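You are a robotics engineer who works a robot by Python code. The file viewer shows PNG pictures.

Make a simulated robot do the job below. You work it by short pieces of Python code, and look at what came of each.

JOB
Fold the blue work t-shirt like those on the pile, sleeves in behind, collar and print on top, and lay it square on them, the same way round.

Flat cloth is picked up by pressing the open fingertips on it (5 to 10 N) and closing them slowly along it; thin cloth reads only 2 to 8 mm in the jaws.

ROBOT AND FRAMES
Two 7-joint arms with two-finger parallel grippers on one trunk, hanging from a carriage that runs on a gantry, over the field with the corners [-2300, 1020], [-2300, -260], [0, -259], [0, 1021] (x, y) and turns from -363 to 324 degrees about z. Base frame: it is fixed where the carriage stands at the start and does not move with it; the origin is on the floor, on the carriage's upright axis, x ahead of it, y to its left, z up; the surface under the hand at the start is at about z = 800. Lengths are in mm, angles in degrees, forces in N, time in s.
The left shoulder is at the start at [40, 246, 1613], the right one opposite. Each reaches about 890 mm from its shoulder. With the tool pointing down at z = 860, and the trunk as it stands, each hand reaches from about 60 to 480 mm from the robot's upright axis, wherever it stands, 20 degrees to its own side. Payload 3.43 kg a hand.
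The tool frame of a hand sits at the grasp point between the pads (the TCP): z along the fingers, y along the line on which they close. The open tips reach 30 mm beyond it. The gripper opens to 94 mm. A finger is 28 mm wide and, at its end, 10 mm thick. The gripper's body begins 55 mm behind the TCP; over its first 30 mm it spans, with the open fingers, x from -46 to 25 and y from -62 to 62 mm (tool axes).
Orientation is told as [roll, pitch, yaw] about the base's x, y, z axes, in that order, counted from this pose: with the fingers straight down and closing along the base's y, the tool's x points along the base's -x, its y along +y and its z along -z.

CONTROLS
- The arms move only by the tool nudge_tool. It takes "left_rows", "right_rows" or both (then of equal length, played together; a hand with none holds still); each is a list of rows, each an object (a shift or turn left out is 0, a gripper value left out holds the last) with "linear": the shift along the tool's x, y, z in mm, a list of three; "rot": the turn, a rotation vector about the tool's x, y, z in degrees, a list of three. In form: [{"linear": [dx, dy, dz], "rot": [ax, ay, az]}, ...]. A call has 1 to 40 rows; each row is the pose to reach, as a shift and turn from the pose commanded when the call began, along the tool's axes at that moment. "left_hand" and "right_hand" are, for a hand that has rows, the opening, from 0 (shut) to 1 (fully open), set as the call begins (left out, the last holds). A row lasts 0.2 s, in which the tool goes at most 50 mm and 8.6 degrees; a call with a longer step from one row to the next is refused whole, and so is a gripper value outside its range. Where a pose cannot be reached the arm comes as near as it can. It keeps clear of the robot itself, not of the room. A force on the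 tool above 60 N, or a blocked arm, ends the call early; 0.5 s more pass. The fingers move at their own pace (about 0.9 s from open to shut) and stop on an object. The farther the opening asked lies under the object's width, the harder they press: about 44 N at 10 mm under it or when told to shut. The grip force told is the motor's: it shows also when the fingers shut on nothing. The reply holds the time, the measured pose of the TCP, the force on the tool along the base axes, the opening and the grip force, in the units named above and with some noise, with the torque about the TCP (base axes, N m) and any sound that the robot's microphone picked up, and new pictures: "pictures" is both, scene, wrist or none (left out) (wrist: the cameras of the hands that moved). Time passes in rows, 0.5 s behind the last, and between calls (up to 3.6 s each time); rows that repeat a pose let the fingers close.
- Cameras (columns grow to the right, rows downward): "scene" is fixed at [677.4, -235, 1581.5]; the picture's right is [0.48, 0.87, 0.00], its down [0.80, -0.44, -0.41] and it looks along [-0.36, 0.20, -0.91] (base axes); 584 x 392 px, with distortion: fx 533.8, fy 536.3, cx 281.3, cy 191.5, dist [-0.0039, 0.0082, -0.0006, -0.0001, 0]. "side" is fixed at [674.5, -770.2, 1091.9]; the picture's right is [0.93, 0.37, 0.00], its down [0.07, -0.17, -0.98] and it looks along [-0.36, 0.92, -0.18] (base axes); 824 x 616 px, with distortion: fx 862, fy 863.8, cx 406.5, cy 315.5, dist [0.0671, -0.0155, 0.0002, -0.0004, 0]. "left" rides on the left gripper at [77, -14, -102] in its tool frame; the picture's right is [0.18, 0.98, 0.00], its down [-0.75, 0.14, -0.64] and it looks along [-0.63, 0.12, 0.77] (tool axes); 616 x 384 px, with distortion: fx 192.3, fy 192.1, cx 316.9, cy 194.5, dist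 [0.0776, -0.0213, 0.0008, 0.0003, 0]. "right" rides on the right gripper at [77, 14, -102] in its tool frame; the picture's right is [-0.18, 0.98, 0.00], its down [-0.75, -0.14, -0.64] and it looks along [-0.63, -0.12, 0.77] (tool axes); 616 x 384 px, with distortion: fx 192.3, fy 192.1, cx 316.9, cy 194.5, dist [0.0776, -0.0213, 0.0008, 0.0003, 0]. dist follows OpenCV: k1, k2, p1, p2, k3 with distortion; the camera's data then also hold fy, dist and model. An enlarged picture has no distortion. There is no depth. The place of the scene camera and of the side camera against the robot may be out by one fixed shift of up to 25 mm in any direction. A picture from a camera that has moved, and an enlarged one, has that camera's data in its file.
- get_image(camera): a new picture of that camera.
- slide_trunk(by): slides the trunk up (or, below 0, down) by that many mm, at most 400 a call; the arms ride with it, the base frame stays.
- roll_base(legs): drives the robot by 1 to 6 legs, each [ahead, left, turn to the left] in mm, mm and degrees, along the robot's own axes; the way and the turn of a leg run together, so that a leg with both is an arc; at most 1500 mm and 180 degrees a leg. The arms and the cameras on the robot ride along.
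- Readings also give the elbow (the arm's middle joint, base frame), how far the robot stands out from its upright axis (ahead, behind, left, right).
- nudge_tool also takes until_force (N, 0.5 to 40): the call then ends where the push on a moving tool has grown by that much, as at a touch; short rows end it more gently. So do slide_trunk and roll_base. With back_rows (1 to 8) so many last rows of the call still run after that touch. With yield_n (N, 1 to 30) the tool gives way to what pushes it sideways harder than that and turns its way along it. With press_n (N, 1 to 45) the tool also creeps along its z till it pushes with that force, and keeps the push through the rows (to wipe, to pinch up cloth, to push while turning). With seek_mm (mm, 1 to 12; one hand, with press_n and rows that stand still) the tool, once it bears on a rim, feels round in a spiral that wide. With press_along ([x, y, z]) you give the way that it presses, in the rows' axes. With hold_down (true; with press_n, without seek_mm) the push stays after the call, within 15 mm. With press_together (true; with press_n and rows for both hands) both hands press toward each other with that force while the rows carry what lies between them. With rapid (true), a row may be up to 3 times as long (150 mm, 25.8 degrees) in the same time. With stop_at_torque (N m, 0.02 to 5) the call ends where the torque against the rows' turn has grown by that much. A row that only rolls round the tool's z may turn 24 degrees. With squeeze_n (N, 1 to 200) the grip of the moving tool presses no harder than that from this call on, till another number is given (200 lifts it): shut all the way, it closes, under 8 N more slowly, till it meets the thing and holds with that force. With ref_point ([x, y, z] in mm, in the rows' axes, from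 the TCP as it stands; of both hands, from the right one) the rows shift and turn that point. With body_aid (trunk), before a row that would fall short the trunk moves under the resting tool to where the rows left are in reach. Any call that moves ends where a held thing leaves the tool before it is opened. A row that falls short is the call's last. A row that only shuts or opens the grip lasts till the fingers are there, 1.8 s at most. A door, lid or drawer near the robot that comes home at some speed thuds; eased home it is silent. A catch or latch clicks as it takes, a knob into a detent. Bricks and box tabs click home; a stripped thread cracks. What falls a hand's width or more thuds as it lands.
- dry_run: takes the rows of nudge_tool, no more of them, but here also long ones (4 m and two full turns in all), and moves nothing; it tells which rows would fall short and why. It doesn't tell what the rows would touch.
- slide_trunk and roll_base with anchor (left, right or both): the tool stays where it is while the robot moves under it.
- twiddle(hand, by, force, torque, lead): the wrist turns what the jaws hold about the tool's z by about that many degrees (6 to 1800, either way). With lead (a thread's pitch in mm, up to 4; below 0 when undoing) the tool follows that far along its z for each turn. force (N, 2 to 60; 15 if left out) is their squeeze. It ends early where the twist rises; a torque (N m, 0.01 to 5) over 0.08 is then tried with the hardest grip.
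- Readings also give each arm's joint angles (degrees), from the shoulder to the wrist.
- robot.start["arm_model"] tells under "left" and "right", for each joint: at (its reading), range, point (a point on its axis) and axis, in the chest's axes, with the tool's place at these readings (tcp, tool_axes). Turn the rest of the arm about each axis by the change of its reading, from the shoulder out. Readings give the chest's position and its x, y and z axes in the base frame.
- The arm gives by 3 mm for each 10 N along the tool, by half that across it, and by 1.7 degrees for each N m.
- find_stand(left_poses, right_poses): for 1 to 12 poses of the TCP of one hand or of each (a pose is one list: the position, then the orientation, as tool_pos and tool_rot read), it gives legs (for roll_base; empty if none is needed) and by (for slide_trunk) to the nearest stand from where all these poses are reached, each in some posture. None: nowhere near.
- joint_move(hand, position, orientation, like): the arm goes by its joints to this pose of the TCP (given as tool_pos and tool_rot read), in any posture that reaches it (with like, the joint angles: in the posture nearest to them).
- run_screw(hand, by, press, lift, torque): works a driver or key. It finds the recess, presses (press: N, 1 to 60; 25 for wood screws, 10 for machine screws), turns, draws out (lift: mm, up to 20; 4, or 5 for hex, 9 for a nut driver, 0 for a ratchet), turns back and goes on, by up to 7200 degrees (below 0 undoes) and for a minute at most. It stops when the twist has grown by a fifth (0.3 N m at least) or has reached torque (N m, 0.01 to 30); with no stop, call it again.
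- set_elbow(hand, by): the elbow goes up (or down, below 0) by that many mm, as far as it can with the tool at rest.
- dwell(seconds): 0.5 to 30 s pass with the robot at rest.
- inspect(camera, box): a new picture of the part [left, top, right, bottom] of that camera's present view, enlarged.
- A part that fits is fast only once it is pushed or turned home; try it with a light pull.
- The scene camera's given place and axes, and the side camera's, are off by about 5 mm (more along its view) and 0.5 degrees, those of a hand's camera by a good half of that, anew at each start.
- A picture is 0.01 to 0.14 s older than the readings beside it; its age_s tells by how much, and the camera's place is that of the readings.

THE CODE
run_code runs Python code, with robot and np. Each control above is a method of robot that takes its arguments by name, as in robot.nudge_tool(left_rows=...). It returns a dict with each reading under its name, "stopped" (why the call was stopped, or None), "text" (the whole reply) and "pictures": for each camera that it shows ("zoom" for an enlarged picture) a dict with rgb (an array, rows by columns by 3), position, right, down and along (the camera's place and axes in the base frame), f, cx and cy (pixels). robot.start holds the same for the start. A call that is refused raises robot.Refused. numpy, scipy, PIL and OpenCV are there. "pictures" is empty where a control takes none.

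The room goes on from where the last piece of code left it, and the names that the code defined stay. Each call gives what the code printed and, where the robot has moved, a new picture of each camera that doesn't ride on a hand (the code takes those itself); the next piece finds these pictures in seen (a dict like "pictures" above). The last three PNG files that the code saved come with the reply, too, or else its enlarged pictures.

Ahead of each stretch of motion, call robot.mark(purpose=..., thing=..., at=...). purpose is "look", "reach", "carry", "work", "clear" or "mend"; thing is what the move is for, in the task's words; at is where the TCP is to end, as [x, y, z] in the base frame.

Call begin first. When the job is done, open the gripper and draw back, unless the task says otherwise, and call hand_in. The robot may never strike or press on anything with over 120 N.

Request:
begin()

```text
The code runs in /workdir/runs/start0.
time_s: 0.0
left_tool_pos: [391.8, 15.1, 1038.2]
left_tool_rot: [0.0, 0.0, 0.0]
left_contact_force: [0.0, 0.0, 0.0]
left_moment: [0.0, 0.0, 0.0]
left_grip_width: 94.0
left_gripper_force: 0.1
left_joint angles: [4.2, -3.3, -34.2, 81.7, 7.4, -86.9, 26.9]
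left_elbow: [90.0, 209.0, 1279.0]
right_tool_pos: [443.0, -360.2, 1120.8]
right_tool_rot: [0.0, -0.1, 0.0]
right_contact_force: [0.0, 0.0, 0.0]
right_moment: [0.0, 0.0, 0.0]
right_grip_width: 94.0
right_gripper_force: 0.1
right_joint angles: [4.3, 1.3, 15.5, 95.7, 0.6, -100.1, -16.2]
right_elbow: [95.0, -262.0, 1278.0]
trunk travel left (down, up): [-766.0, 15.0]
robot x, y, heading: [-4.3, -1.9, 0.1]
stands out: [490.0, 90.0, 310.0, 420.0]
chest position: [-0.0, -0.0, 1613.1]
chest axes: [[1.0, 0.0, 0.0], [0.0, 1.0, 0.0], [0.0, 0.0, 1.0]]
at 0 s; pictures: scene, side
```

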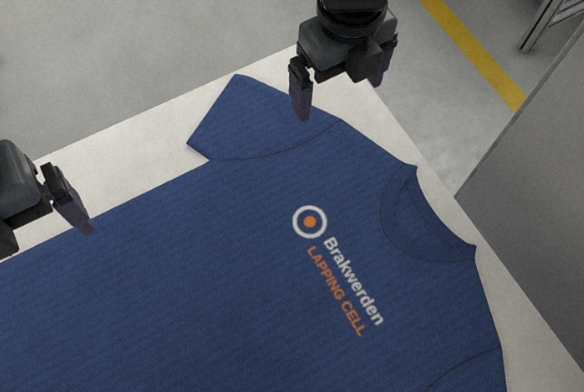

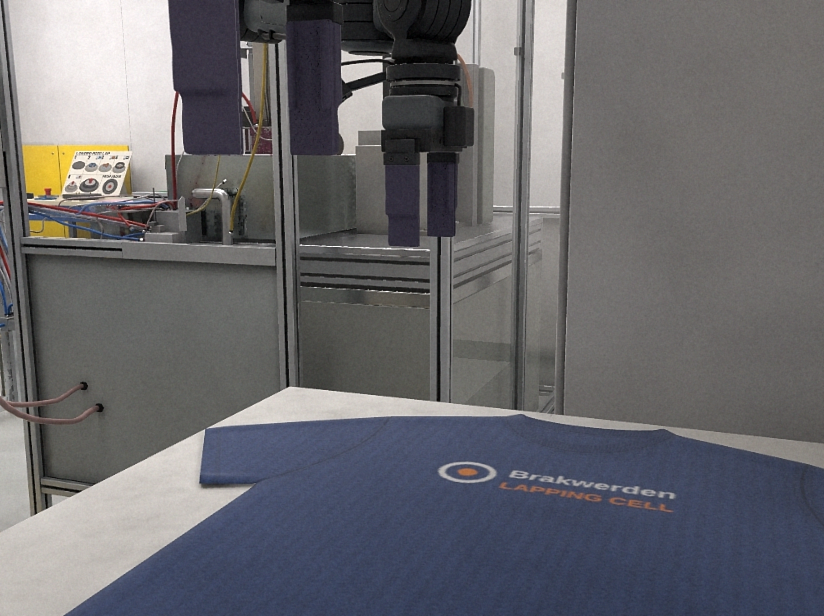

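```python
from PIL import Image
import os, json
print({k:v for k,v in robot.start.items() if k not in('pictures','text')})
def save(p,name,scale=1):
    im=Image.fromarray(p['rgb'])
    if scale!=1: im=im.resize((int(im.width*scale),int(im.height*scale)),Image.LANCZOS)
    im.save(name)
L=robot.get_image(camera='left');R=robot.get_image(camera='right')
print(L['text'])
print({k:v for k,v in L['pictures']['left'].items() if k!='rgb'})
save(L['pictures']['left'],'l.png',2);save(R['pictures']['right'],'r.png',2)
```

```text
{'stopped': None, 'time_s': 0.0, 'left_tool_pos': [391.8, 15.1, 1038.2], 'left_tool_rot': [0.0, 0.0, 0.0], 'left_contact_force': [0.0, 0.0, 0.0], 'left_moment': [0.0, 0.0, 0.0], 'left_grip_width': 94.0, 'left_gripper_force': 0.1, 'left_joint angles': [4.2, -3.3, -34.2, 81.7, 7.4, -86.9, 26.9], 'left_elbow': [90.0, 209.0, 1279.0], 'right_tool_pos': [443.0, -360.2, 1120.8], 'right_tool_rot': [0.0, -0.1, 0.0], 'right_contact_force': [0.0, 0.0, 0.0], 'right_moment': [0.0, 0.0, 0.0], 'right_grip_width': 94.0, 'right_gripper_force': 0.1, 'right_joint angles': [4.3, 1.3, 15.5, 95.7, 0.6, -100.1, -16.2], 'right_elbow': [95.0, -262.0, 1278.0], 'trunk travel left (down, up)': [-766.0, 15.0], 'robot x, y, heading': [-4.3, -1.9, 0.1], 'stands out': [490.0, 90.0, 310.0, 420.0], 'chest position': [-0.0, -0.0, 1613.1], 'chest axes': [[1.0, 0.0, 0.0], [0.0, 1.0, 0.0], [0.0, 0.0, 1.0]], 'arm_model': {'left': {'at': [4.17, -3.31, -34.19, 81.65, 7.45, -86.92, 26.86], 'range': [[-66.0, 170.0], [-23.0, 147.0], [-147.0, 147.0], [2.0, 144.0], [-84.0, 84.0], [-115.0, 115.0], [-172.0, 172.0]], 'point': [[40.0, 173.2, 0.0], [40.0, 246.2, 0.0], [47.4, 240.3, -101.2], [90.3, 209.1, -334.4], [322.2, 50.4, -380.7], [391.8, 15.1, -384.8], [391.8, 15.1, -439.8]], 'axis': [[0.0, -1.0,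 0.0], [0.9974, 0.0, 0.0727], [-0.0725, 0.0578, 0.9957], [-0.5639, -0.8258, 0.0068], [0.0476, -0.0243, 0.9986], [-0.4522, -0.8919, -0.0001], [-0.0003, 0.0001, 1.0]], 'slides': [False, False, False, False, False, False, False], 'tcp': [391.8, 15.1, -574.8], 'tool_axes': [[-1.0, 0.0004, -0.0003], [0.0004, 1.0, -0.0001], [0.0003, -0.0001, -1.0]]}, 'right': {'at': [4.28, 1.3, 15.55, 95.72, 0.64, -100.13, -16.21], 'range': [[-66.0, 170.0], [-23.0, 147.0], [-147.0, 147.0], [2.0, 144.0], [-84.0, 84.0], [-115.0, 115.0], [-172.0, 172.0]], 'point': [[40.0, -173.2, 0.0], [40.0, -246.2, 0.0], [47.6, -248.5, -101.3], [95.3, -262.3, -335.3], [368.9, -338.6, -316.0], [442.8, -360.1, -302.2], [442.9, -360.2, -357.2]], 'axis': [[0.0, -1.0, 0.0], [-0.9972, 0.0, -0.0746], [0.0745, -0.0227, -0.997], [-0.269, -0.9632, 0.0019], [0.1698, -0.0493, -0.9842], [-0.2795, -0.9601, -0.0001], [0.0011, -0.0002, -1.0]], 'slides': [False, False, False, False, False, False, False], 'tcp': [443.0, -360.2, -492.2], 'tool_axes': [[-1.0, 0.0005, -0.0011], [0.0005, 1.0, -0.0002], [0.0011, -0.0002, -1.0]]}}}
taken
{'position': array([3.1480e+02, 1.1000e+00, 1.1398e+03]), 'right': array([-1.831e-01,  9.831e-01,  7.000e-04]), 'down': array([0.7528, 0.1398, 0.6431]), 'along': array([ 0.6321,  0.1183, -0.7657]), 'f': 192.3, 'cx': 316.9, 'cy': 194.5, 'fy': 192.1, 'dist': array([ 0.0776, -0.0213,  0.0008,  0.0003,  0.    ]), 'model': 'radial', 'age_s': 0.028}
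at 0 s; pictures: l.png, r.png
```

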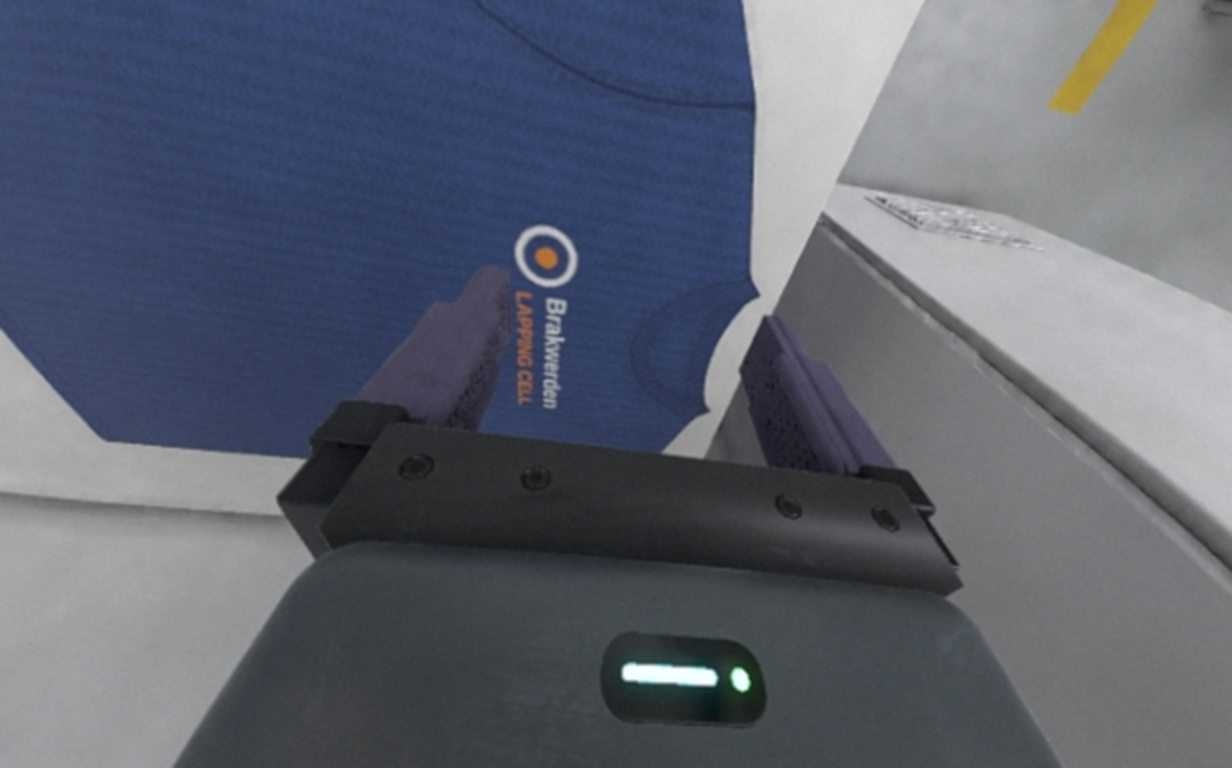

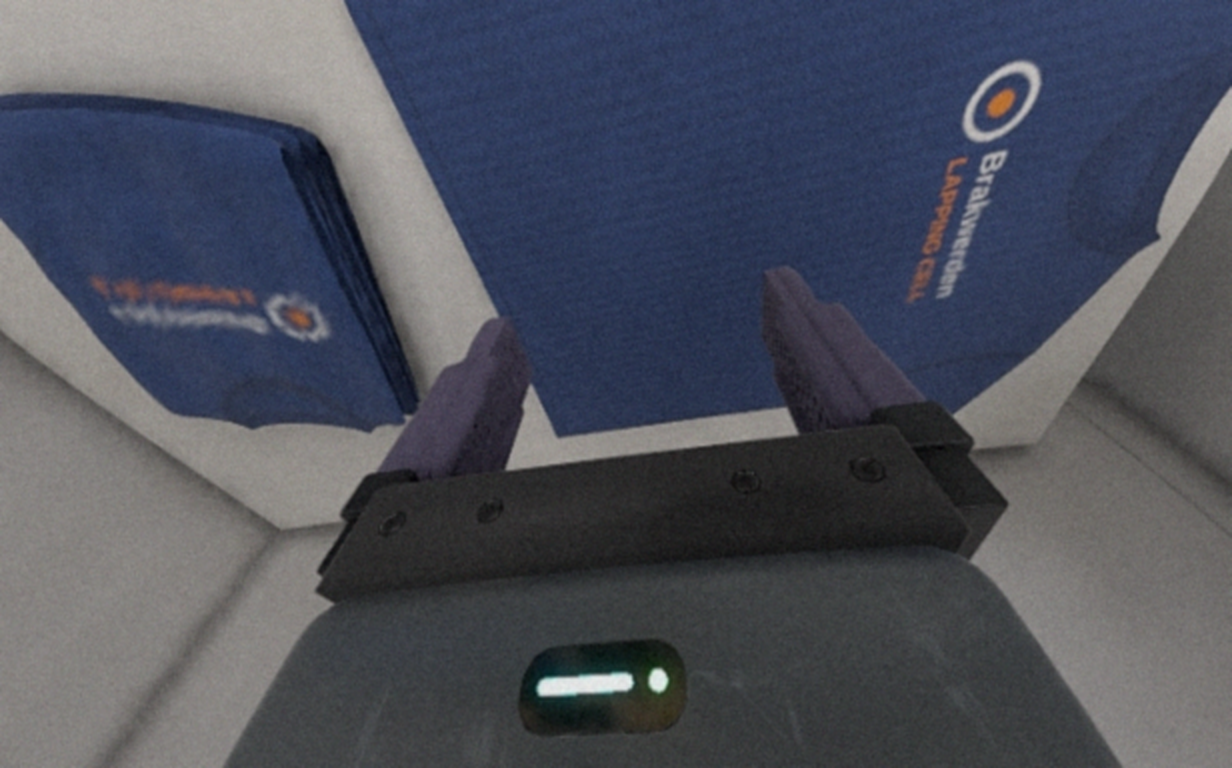

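```python
import cv2
from PIL import ImageDraw
def proj(p,P):
    P=np.asarray(P,float); d=P-np.asarray(p['position'])
    x=d@np.asarray(p['right']);y=d@np.asarray(p['down']);z=d@np.asarray(p['along'])
    zz=np.where(z>1e-3,z,np.nan)
    a=x/zz;b=y/zz
    k=p.get('dist',None)
    if k is not None:
        k1,k2,p1,p2,k3=k; r2=a*a+b*b
        r2=np.where(r2>4.2,np.nan,r2)
        f=1+k1*r2+k2*r2*r2+k3*r2**3
        a,b=a*f+2*p1*a*b+p2*(r2+2*a*a), b*f+p1*(r2+2*b*b)+2*p2*a*b
    return np.stack([p['f']*a+p['cx'],p.get('fy',p['f'])*b+p['cy']],-1)
def ray(p,u,v):
    K=np.array([[p['f'],0,p['cx']],[0,p.get('fy',p['f']),p['cy']],[0,0,1.]])
    k=p.get('dist',None)
    k=np.zeros(5) if k is None else np.asarray(k,float)
    a,b=cv2.undistortPointsIter(np.array([[[u,v]]],float),K,k,None,None,(3,100,1e-9))[0,0]
    d=a*np.asarray(p['right'])+b*np.asarray(p['down'])+np.asarray(p['along'])
    return d/np.linalg.norm(d)
def hit(p,u,v,z=800):
    d=ray(p,u,v);o=np.asarray(p['position']);return o+d*(z-o[2])/d[2]
def ortho(p,z=800,xr=(0,1100),yr=(-1100,400),s=0.8,grid=100):
    # image: up=+x, left=+y
    W=int((yr[1]-yr[0])*s);H=int((xr[1]-xr[0])*s)
    Y=yr[1]-(np.arange(W)+.5)/s;X=xr[1]-(np.arange(H)+.5)/s
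    XX,YY=np.meshgrid(X,Y,indexing='ij')
    uv=proj(p,np.stack([XX,YY,np.full_like(XX,z)],-1))
    uv=np.nan_to_num(uv,nan=-10).astype(np.float32)
    im=cv2.remap(p['rgb'],uv[...,0],uv[...,1],cv2.INTER_CUBIC)
    im=Image.fromarray(im)
    if grid:
        d=ImageDraw.Draw(im,'RGBA')
        for x in range(int(np.ceil(xr[0]/grid))*grid,xr[1]+1,grid):
            r=(xr[1]-x)*s;d.line([(0,r),(W,r)],fill=(255,255,0,70));d.text((2,r+1),str(x),fill=(255,0,0,255))
        for y in range(int(np.ceil(yr[0]/grid))*grid,yr[1]+1,grid):
            c=(yr[1]-y)*s;d.line([(c,0),(c,H)],fill=(255,255,0,70));d.text((c+2,2),str(y),fill=(255,0,0,255))
    return im
P0=dict(robot.start['pictures']);P0['left']=L['pictures']['left'];P0['right']=R['pictures']['right']
ortho(P0['scene']).save('o1.png');ortho(P0['left']).save('o2.png');ortho(P0['right']).save('o3.png')
```

```text
at 0 s; pictures: o1.png, o2.png, o3.png
```

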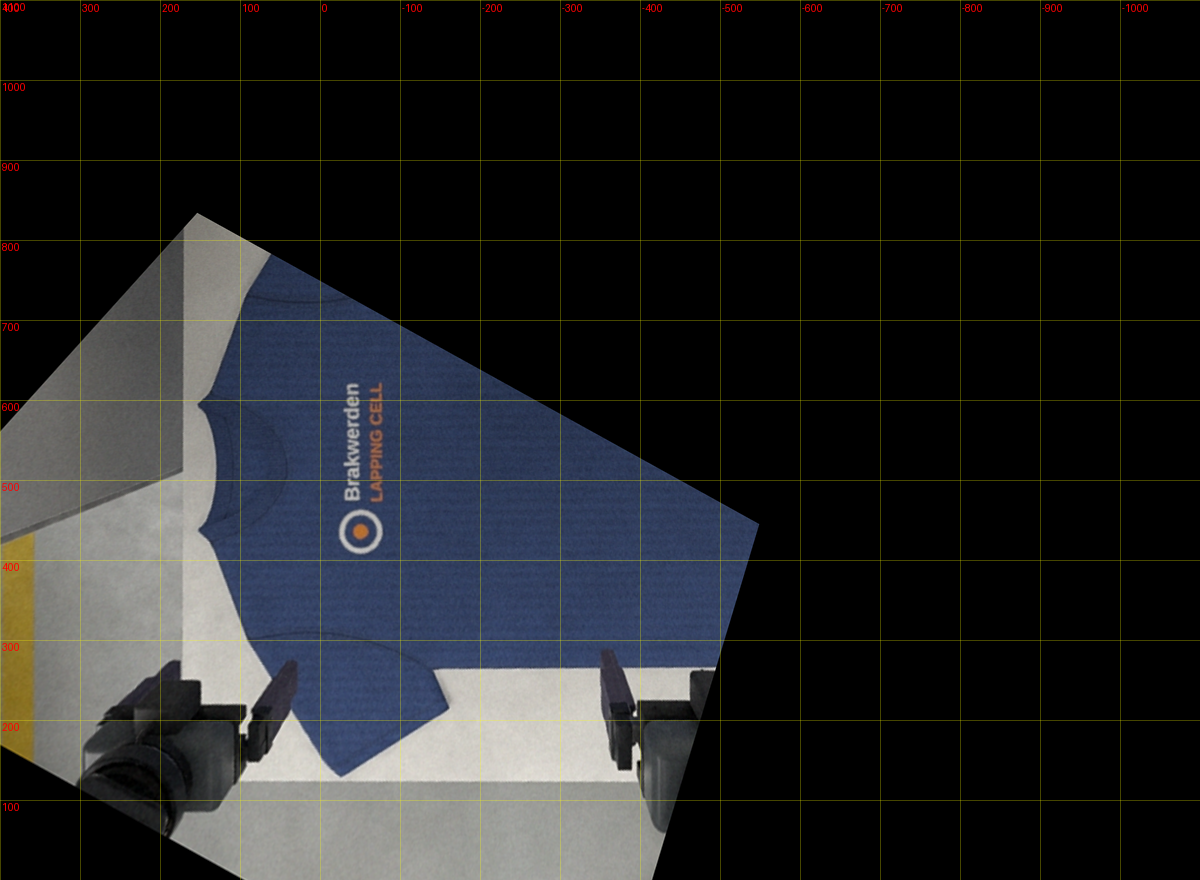

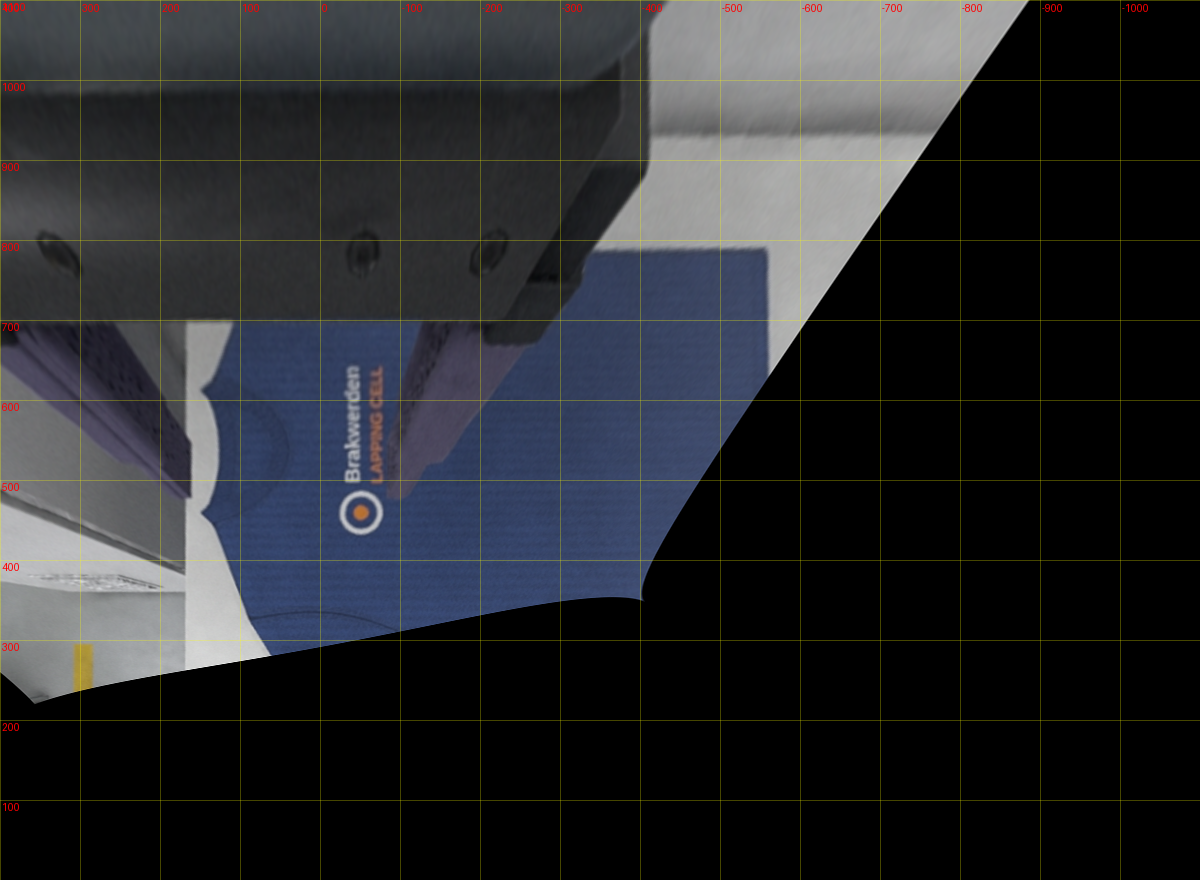

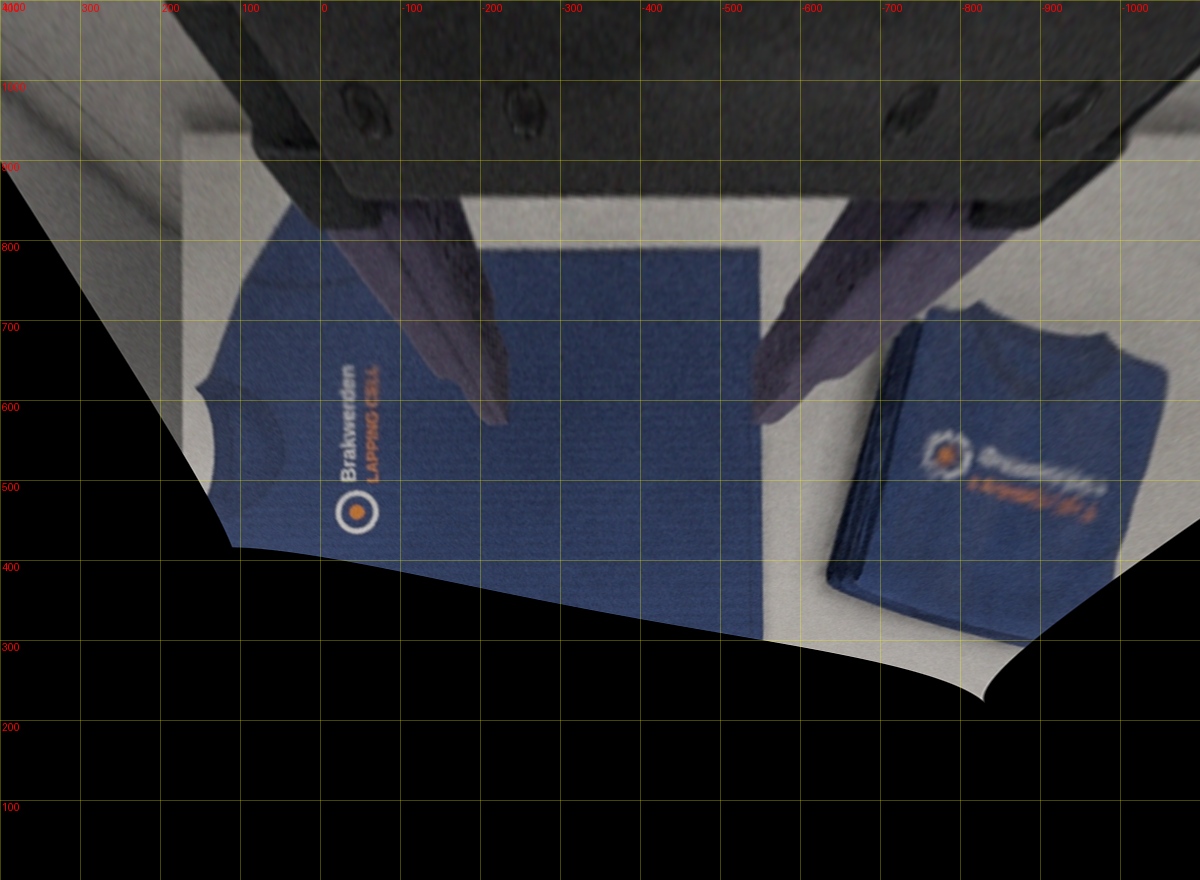

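```python
z1=robot.inspect(camera='right',box=[0,30,230,240])['pictures']['zoom']
z2=robot.inspect(camera='side',box=[170,380,420,540])['pictures']['zoom']
z3=robot.inspect(camera='scene',box=[350,130,510,290])['pictures']['zoom']
print(z1['rgb'].shape,{k:v for k,v in z1.items() if k!='rgb'})
save(z1,'z1.png');save(z2,'z2.png');save(z3,'z3.png')
```

```text
(385, 616, 3) {'position': array([ 365.8, -345.4, 1222.2]), 'right': array([0.1851, 0.9827, 0.0015]), 'down': array([ 0.7519, -0.1426,  0.6436]), 'along': array([ 0.6327, -0.118 , -0.7654]), 'f': 358.4, 'cx': 654.3, 'cy': 301.6, 'age_s': 0.035}
at 0 s; pictures: z1.png, z2.png, z3.png
```

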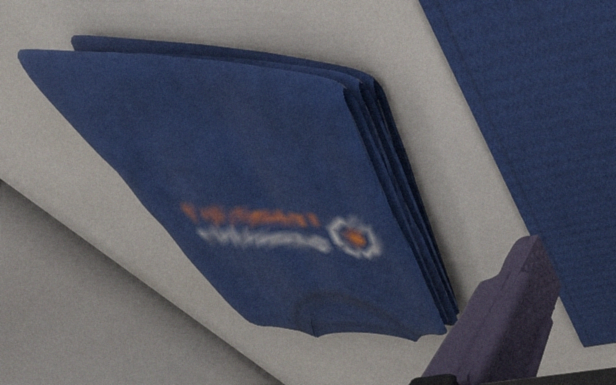

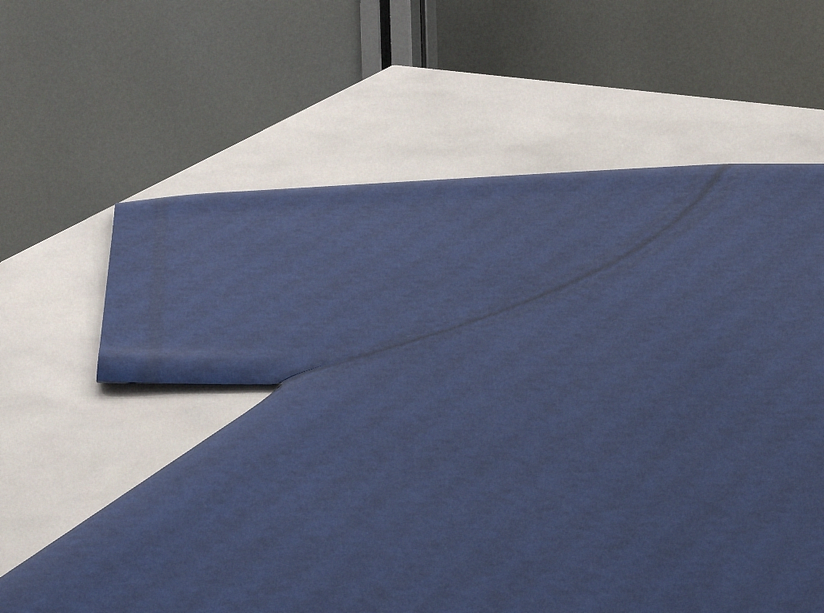

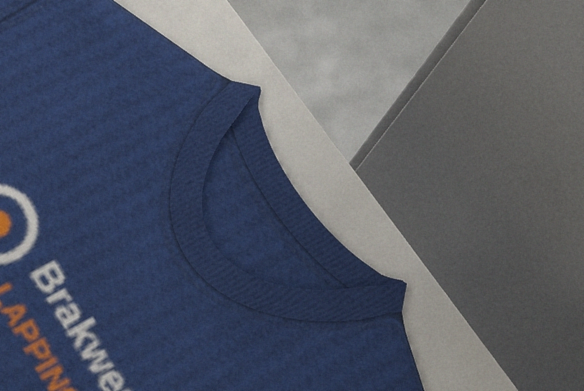

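```python
z1b=robot.inspect(camera='side',box=[180,410,300,500])['pictures']['zoom']
z2=robot.inspect(camera='side',box=[500,370,690,500])['pictures']['zoom']
z3=robot.inspect(camera='right',box=[110,40,290,230])['pictures']['zoom']
save(z1b,'z1.png');save(z2,'z2.png');save(z3,'z3.png',2)
```

```text
at 0 s; pictures: z1.png, z2.png, z3.png
```

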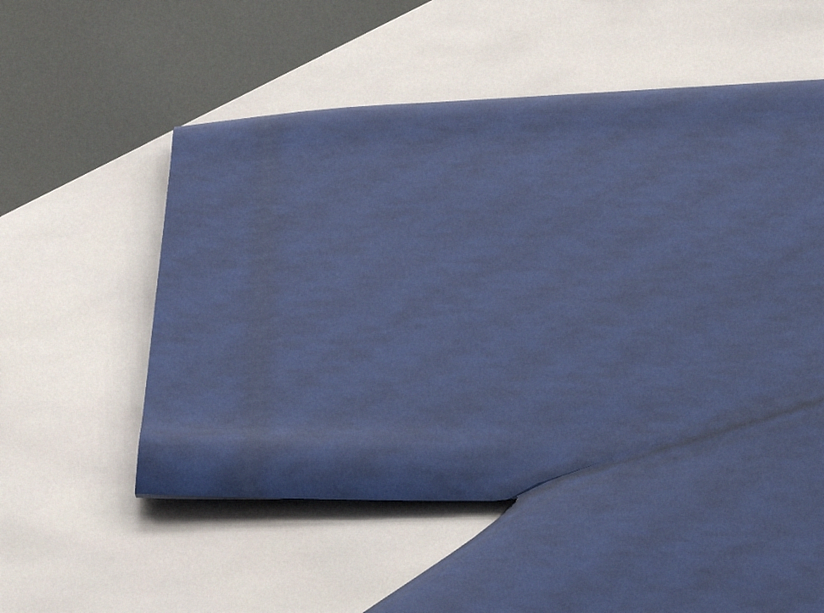

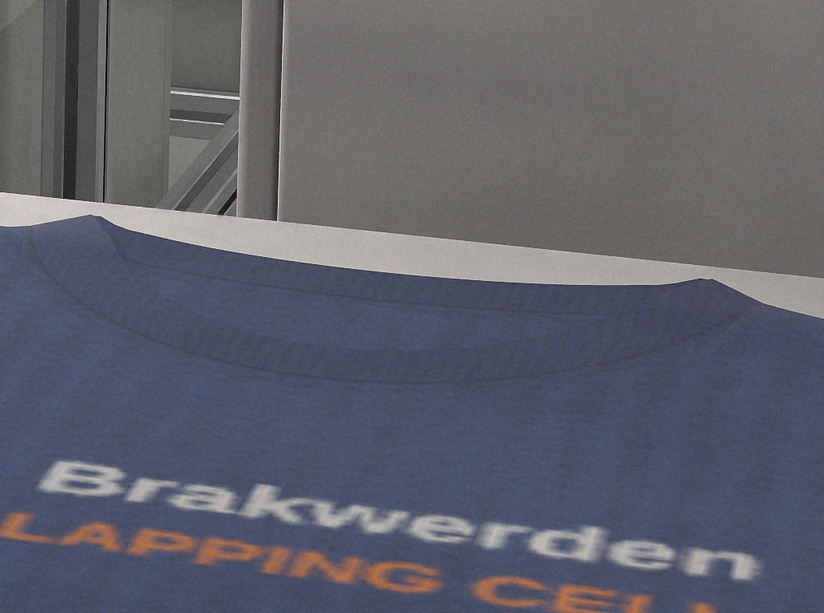

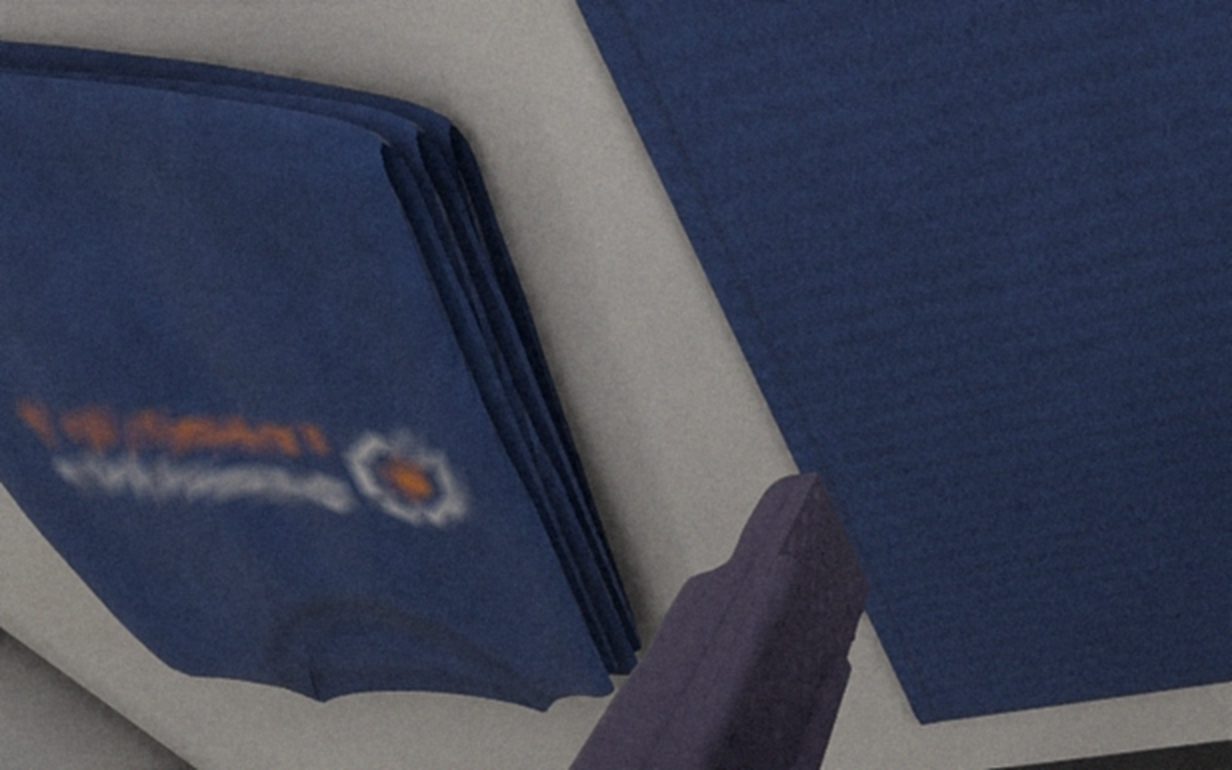

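```python
np.set_printoptions(precision=1,suppress=True,linewidth=160)
pts=dict(D=(18,52),A=(345,88),B=(447,332),C=(255,324),c1=(420,341),c2=(318,337),logo=(353,238),Abot=(378,80),Bbot=(459,312),D2=(71,38))
for z in (800,830,840,850):
    q={k:hit(z1,*v,z) for k,v in pts.items()}
    print(z,{k:v[:2].round().tolist() for k,v in q.items()})
    print('  AD',np.linalg.norm(q['A']-q['D']),'BC',np.linalg.norm(q['B']-q['C']),'AB',np.linalg.norm(q['A']-q['B']),'CD',np.linalg.norm(q['C']-q['D']),'collar',np.linalg.norm(q['c1']-q['c2']),'logo-c1',np.linalg.norm(q['c1']-q['logo']))
ortho(z1,z=840,xr=(200,800),yr=(-1100,-500),s=1.6,grid=50).save('o1.png')
ortho(P0['right'],z=802,xr=(250,950),yr=(-650,250),s=1.4,grid=50).save('o2.png')
ortho(P0['side'],z=802,xr=(100,800),yr=(-650,250),s=1.4,grid=50).save('o3.png')
```

```text
800 {'D': [290.0, -958.0], 'A': [375.0, -669.0], 'B': [715.0, -760.0], 'C': [641.0, -1055.0], 'c1': [727.0, -816.0], 'c2': [686.0, -978.0], 'logo': [531.0, -786.0], 'Abot': [375.0, -631.0], 'Bbot': [678.0, -717.0], 'D2': [290.0, -894.0]}
  AD 301.0540240114661 BC 304.5859054001528 AB 352.495150866682 CD 364.54089187581155 collar 166.86113201724666 logo-c1 198.39773346817273
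830 {'D': [295.0, -914.0], 'A': [374.0, -646.0], 'B': [691.0, -730.0], 'C': [621.0, -1005.0], 'c1': [701.0, -783.0], 'c2': [663.0, -933.0], 'logo': [519.0, -755.0], 'Abot': [374.0, -611.0], 'Bbot': [656.0, -690.0], 'D2': [296.0, -855.0]}
  AD 279.6622174734652 BC 282.94313618649903 AB 327.4481245142413 CD 338.6379388765829 collar 155.00458545041232 logo-c1 184.30031043632715
840 {'D': [297.0, -900.0], 'A': [374.0, -638.0], 'B': [682.0, -721.0], 'C': [615.0, -988.0], 'c1': [692.0, -772.0], 'c2': [656.0, -918.0], 'logo': [515.0, -744.0], 'Abot': [374.0, -604.0], 'Bbot': [649.0, -682.0], 'D2': [298.0, -842.0]}
  AD 272.5316152941316 BC 275.7288797819478 AB 319.0991157300944 CD 330.0036212101733 collar 151.0524032614676 logo-c1 179.60116942571202
850 {'D': [299.0, -885.0], 'A': [374.0, -630.0], 'B': [674.0, -711.0], 'C': [608.0, -971.0], 'c1': [684.0, -761.0], 'c2': [648.0, -903.0], 'logo': [511.0, -734.0], 'Abot': [374.0, -597.0], 'Bbot': [641.0, -673.0], 'D2': [299.0, -829.0]}
  AD 265.401013114798 BC 268.51462337739673 AB 310.75010694594755 CD 321.3693035437638 collar 147.1002210725228 logo-c1 174.90202841509688
at 0 s; pictures: o1.png, o2.png, o3.png
```

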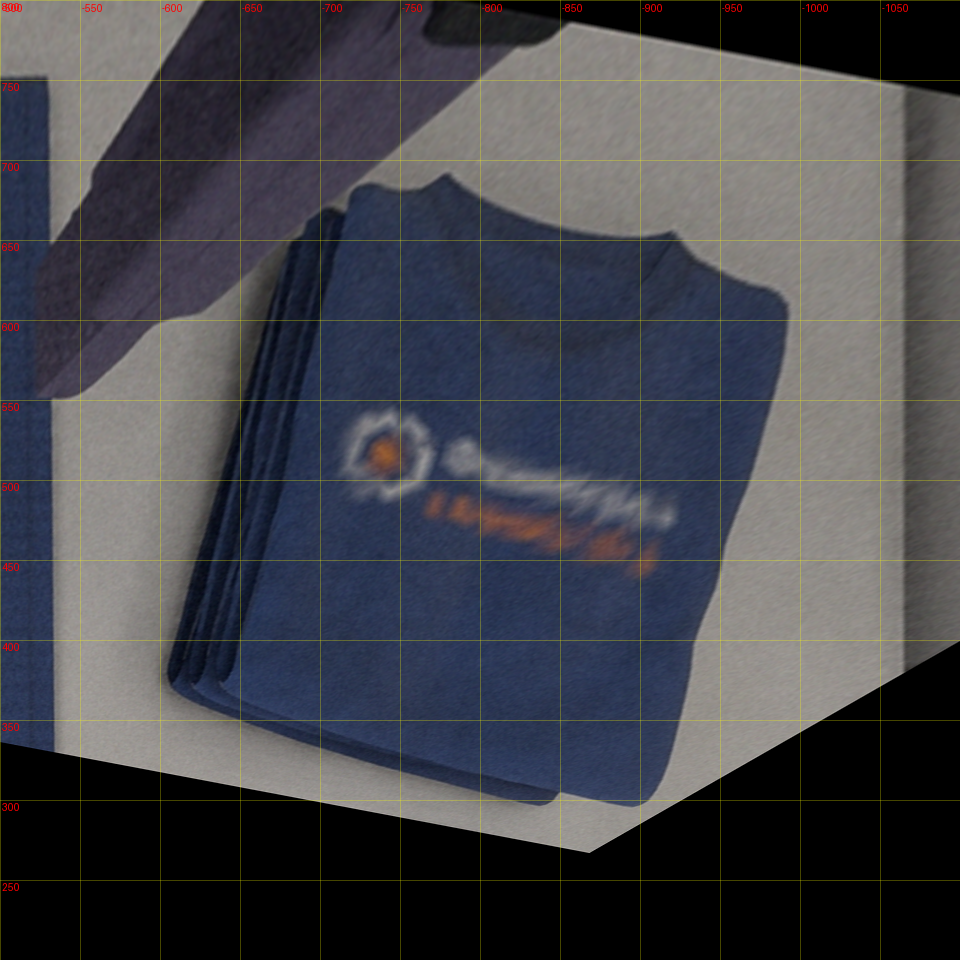

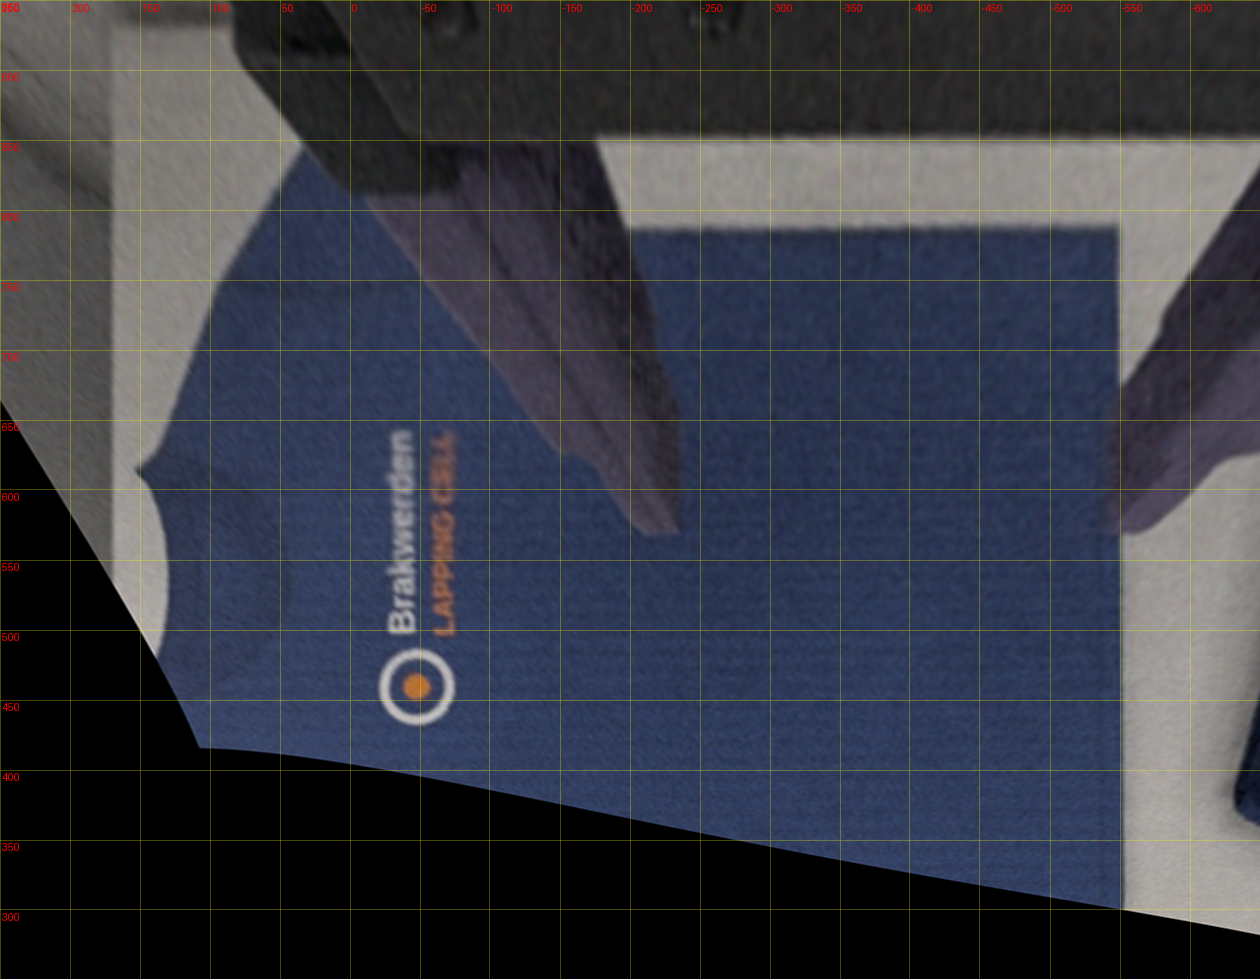

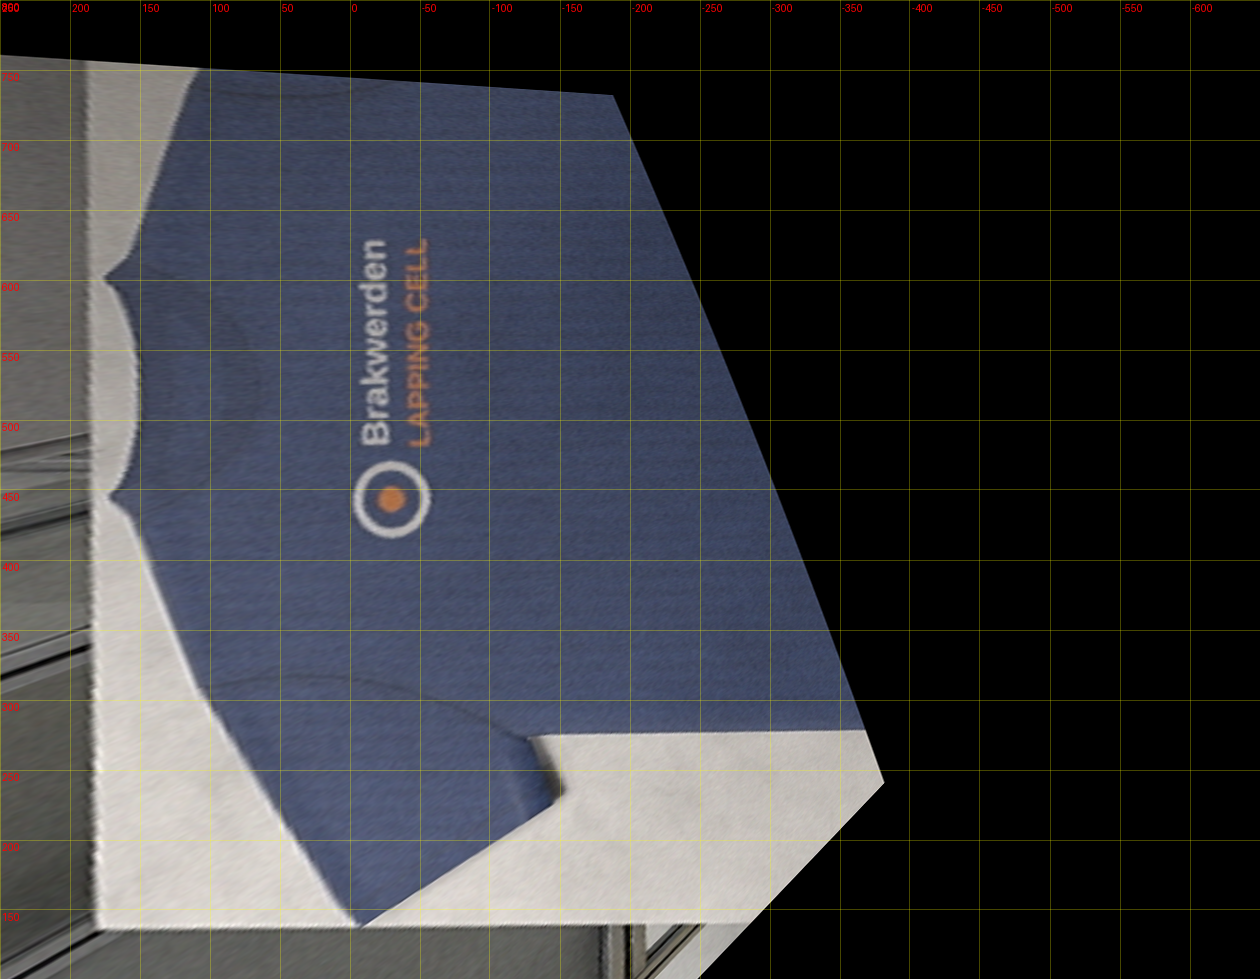

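```python
from scipy.spatial.transform import Rotation as Rot, Slerp
from scipy.optimize import least_squares
R0=np.diag([-1.,1,-1])
def Rrpy(rpy): return Rot.from_euler('xyz',rpy,degrees=True).as_matrix()@R0
def rpyR(R): return Rot.from_matrix(R@R0).as_euler('xyz',degrees=True)
def Rax(ax,deg): 
    ax=np.asarray(ax,float);return Rot.from_rotvec(ax/np.linalg.norm(ax)*np.radians(deg)).as_matrix()
Rz=lambda d:Rax([0,0,1],d)
AM=robot.start['arm_model']
def fk(h,q):
    m=AM[h];R=np.eye(3);t=np.zeros(3);pts=[]
    for i in range(7):
        p=np.array(m['point'][i]);pts.append(R@p+t)
        Ri=Rax(m['axis'][i],q[i]-m['at'][i])
        t=R@(p-Ri@p)+t;R=R@Ri
    return R@np.array(m['tcp'])+t,R@np.array(m['tool_axes']).T,pts
def ik(h,P,Rt,stand,q0=None):
    x,y,hd,cz=stand;Rb=Rz(hd);Pc=Rb.T@(np.array(P,float)-[x,y,cz]);Rc=Rb.T@Rt
    rg=np.array(AM[h]['range']);q0=np.array(AM[h]['at'] if q0 is None else q0,float)
    q0=np.clip(q0,rg[:,0]+2.1,rg[:,1]-2.1)
    def f(q):
        p,R,_=fk(h,q);return np.r_[p-Pc,Rot.from_matrix(R.T@Rc).as_rotvec()*300,(q-q0)*0.02]
    s=least_squares(f,q0,bounds=(rg[:,0]+2,rg[:,1]-2))
    p,R,pts=fk(h,s.x)
    return s.x,np.linalg.norm(p-Pc),np.degrees(np.linalg.norm(Rot.from_matrix(R.T@Rc).as_rotvec())),Rb@pts[3]+[x,y,cz]
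def ori(yaw,lean=0,head=0):
    # fingers lean by 'lean' degrees from straight down toward the heading 'head'
    return Rz(head)@Rax([0,1,0],-lean)@Rz(-head)@Rz(yaw)@R0
def tcp(tip,R): return np.array(tip,float)-30*R[:,2]
st=(0,-218,0,1330)
for h,y,yaw in(('left',95,-90),('right',-530,90)):
    q=None
    for x,z,l in[(394,800,0),(520,950,10),(640,1060,20),(394,815,45),(250,812,45),(520,800,0),(400,950,-10),(280,1060,-10),(520,812,-35)]:
        Rt=ori(yaw,l);q,e,a,el=ik(h,tcp([x,y,z],Rt),Rt,st,q);print(h,x,z,l,q.round(),round(e),round(a),el.round())
u=np.array([np.cos(np.radians(-15.2)),np.sin(np.radians(-15.2)),0]);n=np.array([-u[1],u[0],0])
F=np.array([334.5,-780,0])
for hd in(-30,-35,-40):
  for h,s,yaw in(('left',1,-105),('right',-1,75)):
    q=None
    for d,z,l in[(0,840,50),(170,1010,70),(340,1185,85)]:
        Rt=ori(yaw,l,-15.2);tip=F+u*d+n*120*s+[0,0,z]
        q,e,a,el=ik(h,tcp(tip,Rt),Rt,(0,-259,hd,1250),q);print(hd,h,d,q.round(),round(e),round(a),el.round())
```

```text
left 394 800 0 [  -1.   -8.   24.  103.  -37. -101.  -77.] 0 0 [ 60.  -6. 992.]
left 520 950 10 [  19.   -9.   24.  104.  -33. -112.  -81.] 0 0 [ 179.  -12. 1022.]
left 640 1060 20 [  38.   -4.   20.   90.  -31. -109.  -78.] 0 0 [ 273.   17. 1082.]
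left 394 815 45 [-24. -21.  31. 117. -31. -44. -98.] 0 0 [ -65.  -78. 1024.]
left 250 812 45 [-48. -21.  32. 125. -37. -26. -90.] 0 0 [-182.  -78. 1095.]
left 520 800 0 [ 17.   1.  13.  79. -23. -96. -80.] 0 0 [ 166.   44. 1014.]
left 400 950 -10 [  -1.    1.    9.  115.   -0. -113.  -99.] 55 12 [ 67.  42. 991.]
left 280 1060 -10 [ -21.   -3.   13.  142.   -0. -113. -103.] 116 18 [ -53.   20. 1003.]
left 520 812 -35 [  48.    5.    0.   25.    1. -108.  -96.] 0 0 [ 311.   61. 1128.]
right 394 800 0 [  -2.   -8.   23.  104.  -35. -101.  -78.] 0 0 [  58. -431.  992.]
right 520 950 10 [  19.   -9.   23.  104.  -32. -112.  -82.] 0 0 [ 177. -426. 1021.]
right 640 1060 20 [  38.   -3.   19.   90.  -29. -109.  -79.] 0 0 [ 272. -454. 1081.]
right 394 815 45 [-24. -21.  31. 117. -31. -44. -98.] 0 0 [ -66. -358. 1025.]
right 250 812 45 [-48. -21.  32. 125. -37. -26. -91.] 0 0 [-182. -358. 1095.]
right 520 800 0 [ 17.   1.  13.  79. -23. -96. -80.] 0 0 [ 166. -479. 1014.]
right 400 950 -10 [  -1.    1.    9.  115.   -0. -113.  -99.] 55 12 [  67. -477.  991.]
right 280 1060 -10 [ -21.   -3.   13.  142.   -0. -113. -103.] 116 18 [ -53. -456. 1003.]
right 520 812 -35 [  48.    5.    1.   25.    0. -108.  -96.] 0 0 [ 311. -496. 1127.]
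-30 left 0 [ 50. -13. -88.  67.  -8. -91.  16.] 0 0 [ 318. -282. 1042.]
-30 left 170 [ 70. -11. -89.  61.  -8. -85.  12.] 0 0 [ 379. -300. 1141.]
-30 left 340 [ 85. -21. -89.  22.  -0. -57.   1.] 9 1 [ 346. -348. 1226.]
-30 right 0 [  3.  27.  17.  95. -53. -34. -54.] 0 0 [-132. -655.  955.]
-30 right 170 [ 28.  22.   9.  82. -44. -30. -61.] 0 0 [  -4. -695.  990.]
-30 right 340 [ 65.  15.  -0.  40. -30. -16. -77.] 0 0 [ 137. -723. 1142.]
-35 left 0 [ 49.  -8. -86.  72.  -9. -95.  18.] 0 0 [ 337. -288. 1035.]
-35 left 170 [ 70.  -3. -87.  67. -11. -89.  15.] 0 0 [ 404. -304. 1137.]
-35 left 340 [ 87. -12. -91.  32.  -6. -63.   8.] 0 0 [ 382. -349. 1232.]
-35 right 0 [  9.  23.  12.  90. -54. -36. -58.] 0 0 [-124. -645.  951.]
-35 right 170 [ 34.  17.   6.  76. -43. -31. -66.] 0 0 [   0. -684.  998.]
-35 right 340 [ 75.   9.  -3.  21. -28.  -9. -83.] 0 0 [ 135. -715. 1196.]
-40 left 0 [ 48.  -3. -83.  76. -11. -98.  21.] 0 0 [ 354. -295. 1029.]
-40 left 170 [ 69.   3. -85.  73. -13. -93.  18.] 0 0 [ 426. -310. 1132.]
-40 left 340 [ 87.  -1. -91.  45.  -9. -70.  11.] 0 0 [ 426. -340. 1234.]
-40 right 0 [ 15.  19.   8.  86. -54. -38. -63.] 0 0 [-115. -634.  950.]
-40 right 170 [ 38.  12.   3.  70. -41. -31. -71.] 0 0 [   4. -674. 1009.]
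-40 right 340 [ 87.   5. -92.  10.  -1.  19.  -0.] 9 0 [ 134. -690. 1229.]
at 0 s; pictures: none, as the robot has not moved
```

```python
S=dict(robot.start)
def upd(r):
    global S
    S=dict(S);S.update({k:v for k,v in r.items() if k not in('pictures',)});return r
def pose(h): return np.array(S[h+'_tool_pos'],float),Rrpy(S[h+'_tool_rot'])
def tip(h):
    p,R=pose(h);return p+30*R[:,2]
def show(r=None):
    print('t',S['time_s'],'stopped',S.get('stopped'),'base',S.get('robot x, y, heading'),'chest',S.get('chest position'))
    for h in('left','right'):
        print(' ',h,'tcp',S[h+'_tool_pos'],'tip',tip(h),'rot',S[h+'_tool_rot'],'F',S[h+'_contact_force'],'w',S[h+'_grip_width'],'gF',S[h+'_gripper_force'],'q',np.round(S[h+'_joint angles']),'el',S[h+'_elbow'])
def torows(h,poses,start=None):
    p0,Rs=pose(h) if start is None else start
    return [dict(linear=(Rs.T@(p-p0)).tolist(),rot=np.degrees(Rot.from_matrix(Rs.T@R).as_rotvec()).tolist()) for p,R in poses]
def ease(n,a=0.25):
    t=(np.arange(n)+.5)/n;v=np.minimum(1,np.minimum(t,1-t)/a);return np.cumsum(v)/v.sum()
def line(h,P,Rt,n):
    p0,Rs=pose(h);rv=Rot.from_matrix(Rt@Rs.T).as_rotvec()
    return [(p0+(np.array(P)-p0)*s,Rot.from_rotvec(rv*s).as_matrix()@Rs) for s in ease(n)]
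def run(left=None,right=None,dry=False,**kw):
    a={}
    if left is not None:a['left_rows']=torows('left',left)
    if right is not None:a['right_rows']=torows('right',right)
    if dry: 
        r=robot.dry_run(**a);print(r['text']);return r
    r=upd(robot.nudge_tool(**a,**kw));return r
robot.mark(purpose='reach',thing='blue t-shirt, near side at shoulder and hem',at=[394,92,830])
r=upd(robot.roll_base(legs=[[0,-218,0]]));show()
l=line('left',[394,90,1085],ori(-90),15);rr=line('right',[394,-528,1085],ori(90),15)
run(l,rr,dry=True)
r=run(l,rr,left_hand=0.64,right_hand=0.64,pictures='wrist');show()
P1=r['pictures']
save(P1['left'],'l.png',2);save(P1['right'],'r.png',2)
ortho(P1['right'],z=802,xr=(100,1000),yr=(-700,250),s=1.2,grid=50).save('o2.png')
```

```text
t 1.9 stopped None base [-2.5, -215.2, -0.3] chest [-0.1, -220.4, 1613.1]
  left tcp [391.8, -205.9, 1038.2] tip [ 391.8 -205.9 1008.2] rot [0.0, 0.0, -0.1] F [-0.6, -1.0, -0.5] w 94.0 gF 0.2 q [  4.  -3. -34.  82.   7. -87.  27.] el [91.0, -11.0, 1279.0]
  right tcp [442.4, -581.3, 1120.9] tip [ 442.5 -581.3 1090.9] rot [0.0, -0.1, -0.1] F [-1.0, 0.4, -1.0] w 94.0 gF 0.1 q [   4.    1.   16.   96.    1. -100.  -16.] el [95.0, -483.0, 1278.0]
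every row is in reach
t 5.4 stopped None base [-2.5, -215.7, -0.3] chest [-0.1, -220.9, 1613.0]
  left tcp [394.0, 89.3, 1084.7] tip [ 394.    89.2 1054.7] rot [0.0, -0.2, -90.0] F [0.5, -3.2, -0.1] w 60.1 gF 0.0 q [ -1.  -6.  25.  98. -49. -97. -66.] el [65.0, 2.0, 1275.0]
  right tcp [394.0, -528.3, 1085.0] tip [ 393.9 -528.4 1055. ] rot [0.1, 0.1, 90.0] F [0.7, -0.3, 0.0] w 60.1 gF 0.2 q [ -3.  -5.  20.  99. -37. -96. -74.] el [53.0, -449.0, 1274.0]
at 5 s; pictures: scene, side, l.png, r.png, o2.png
```

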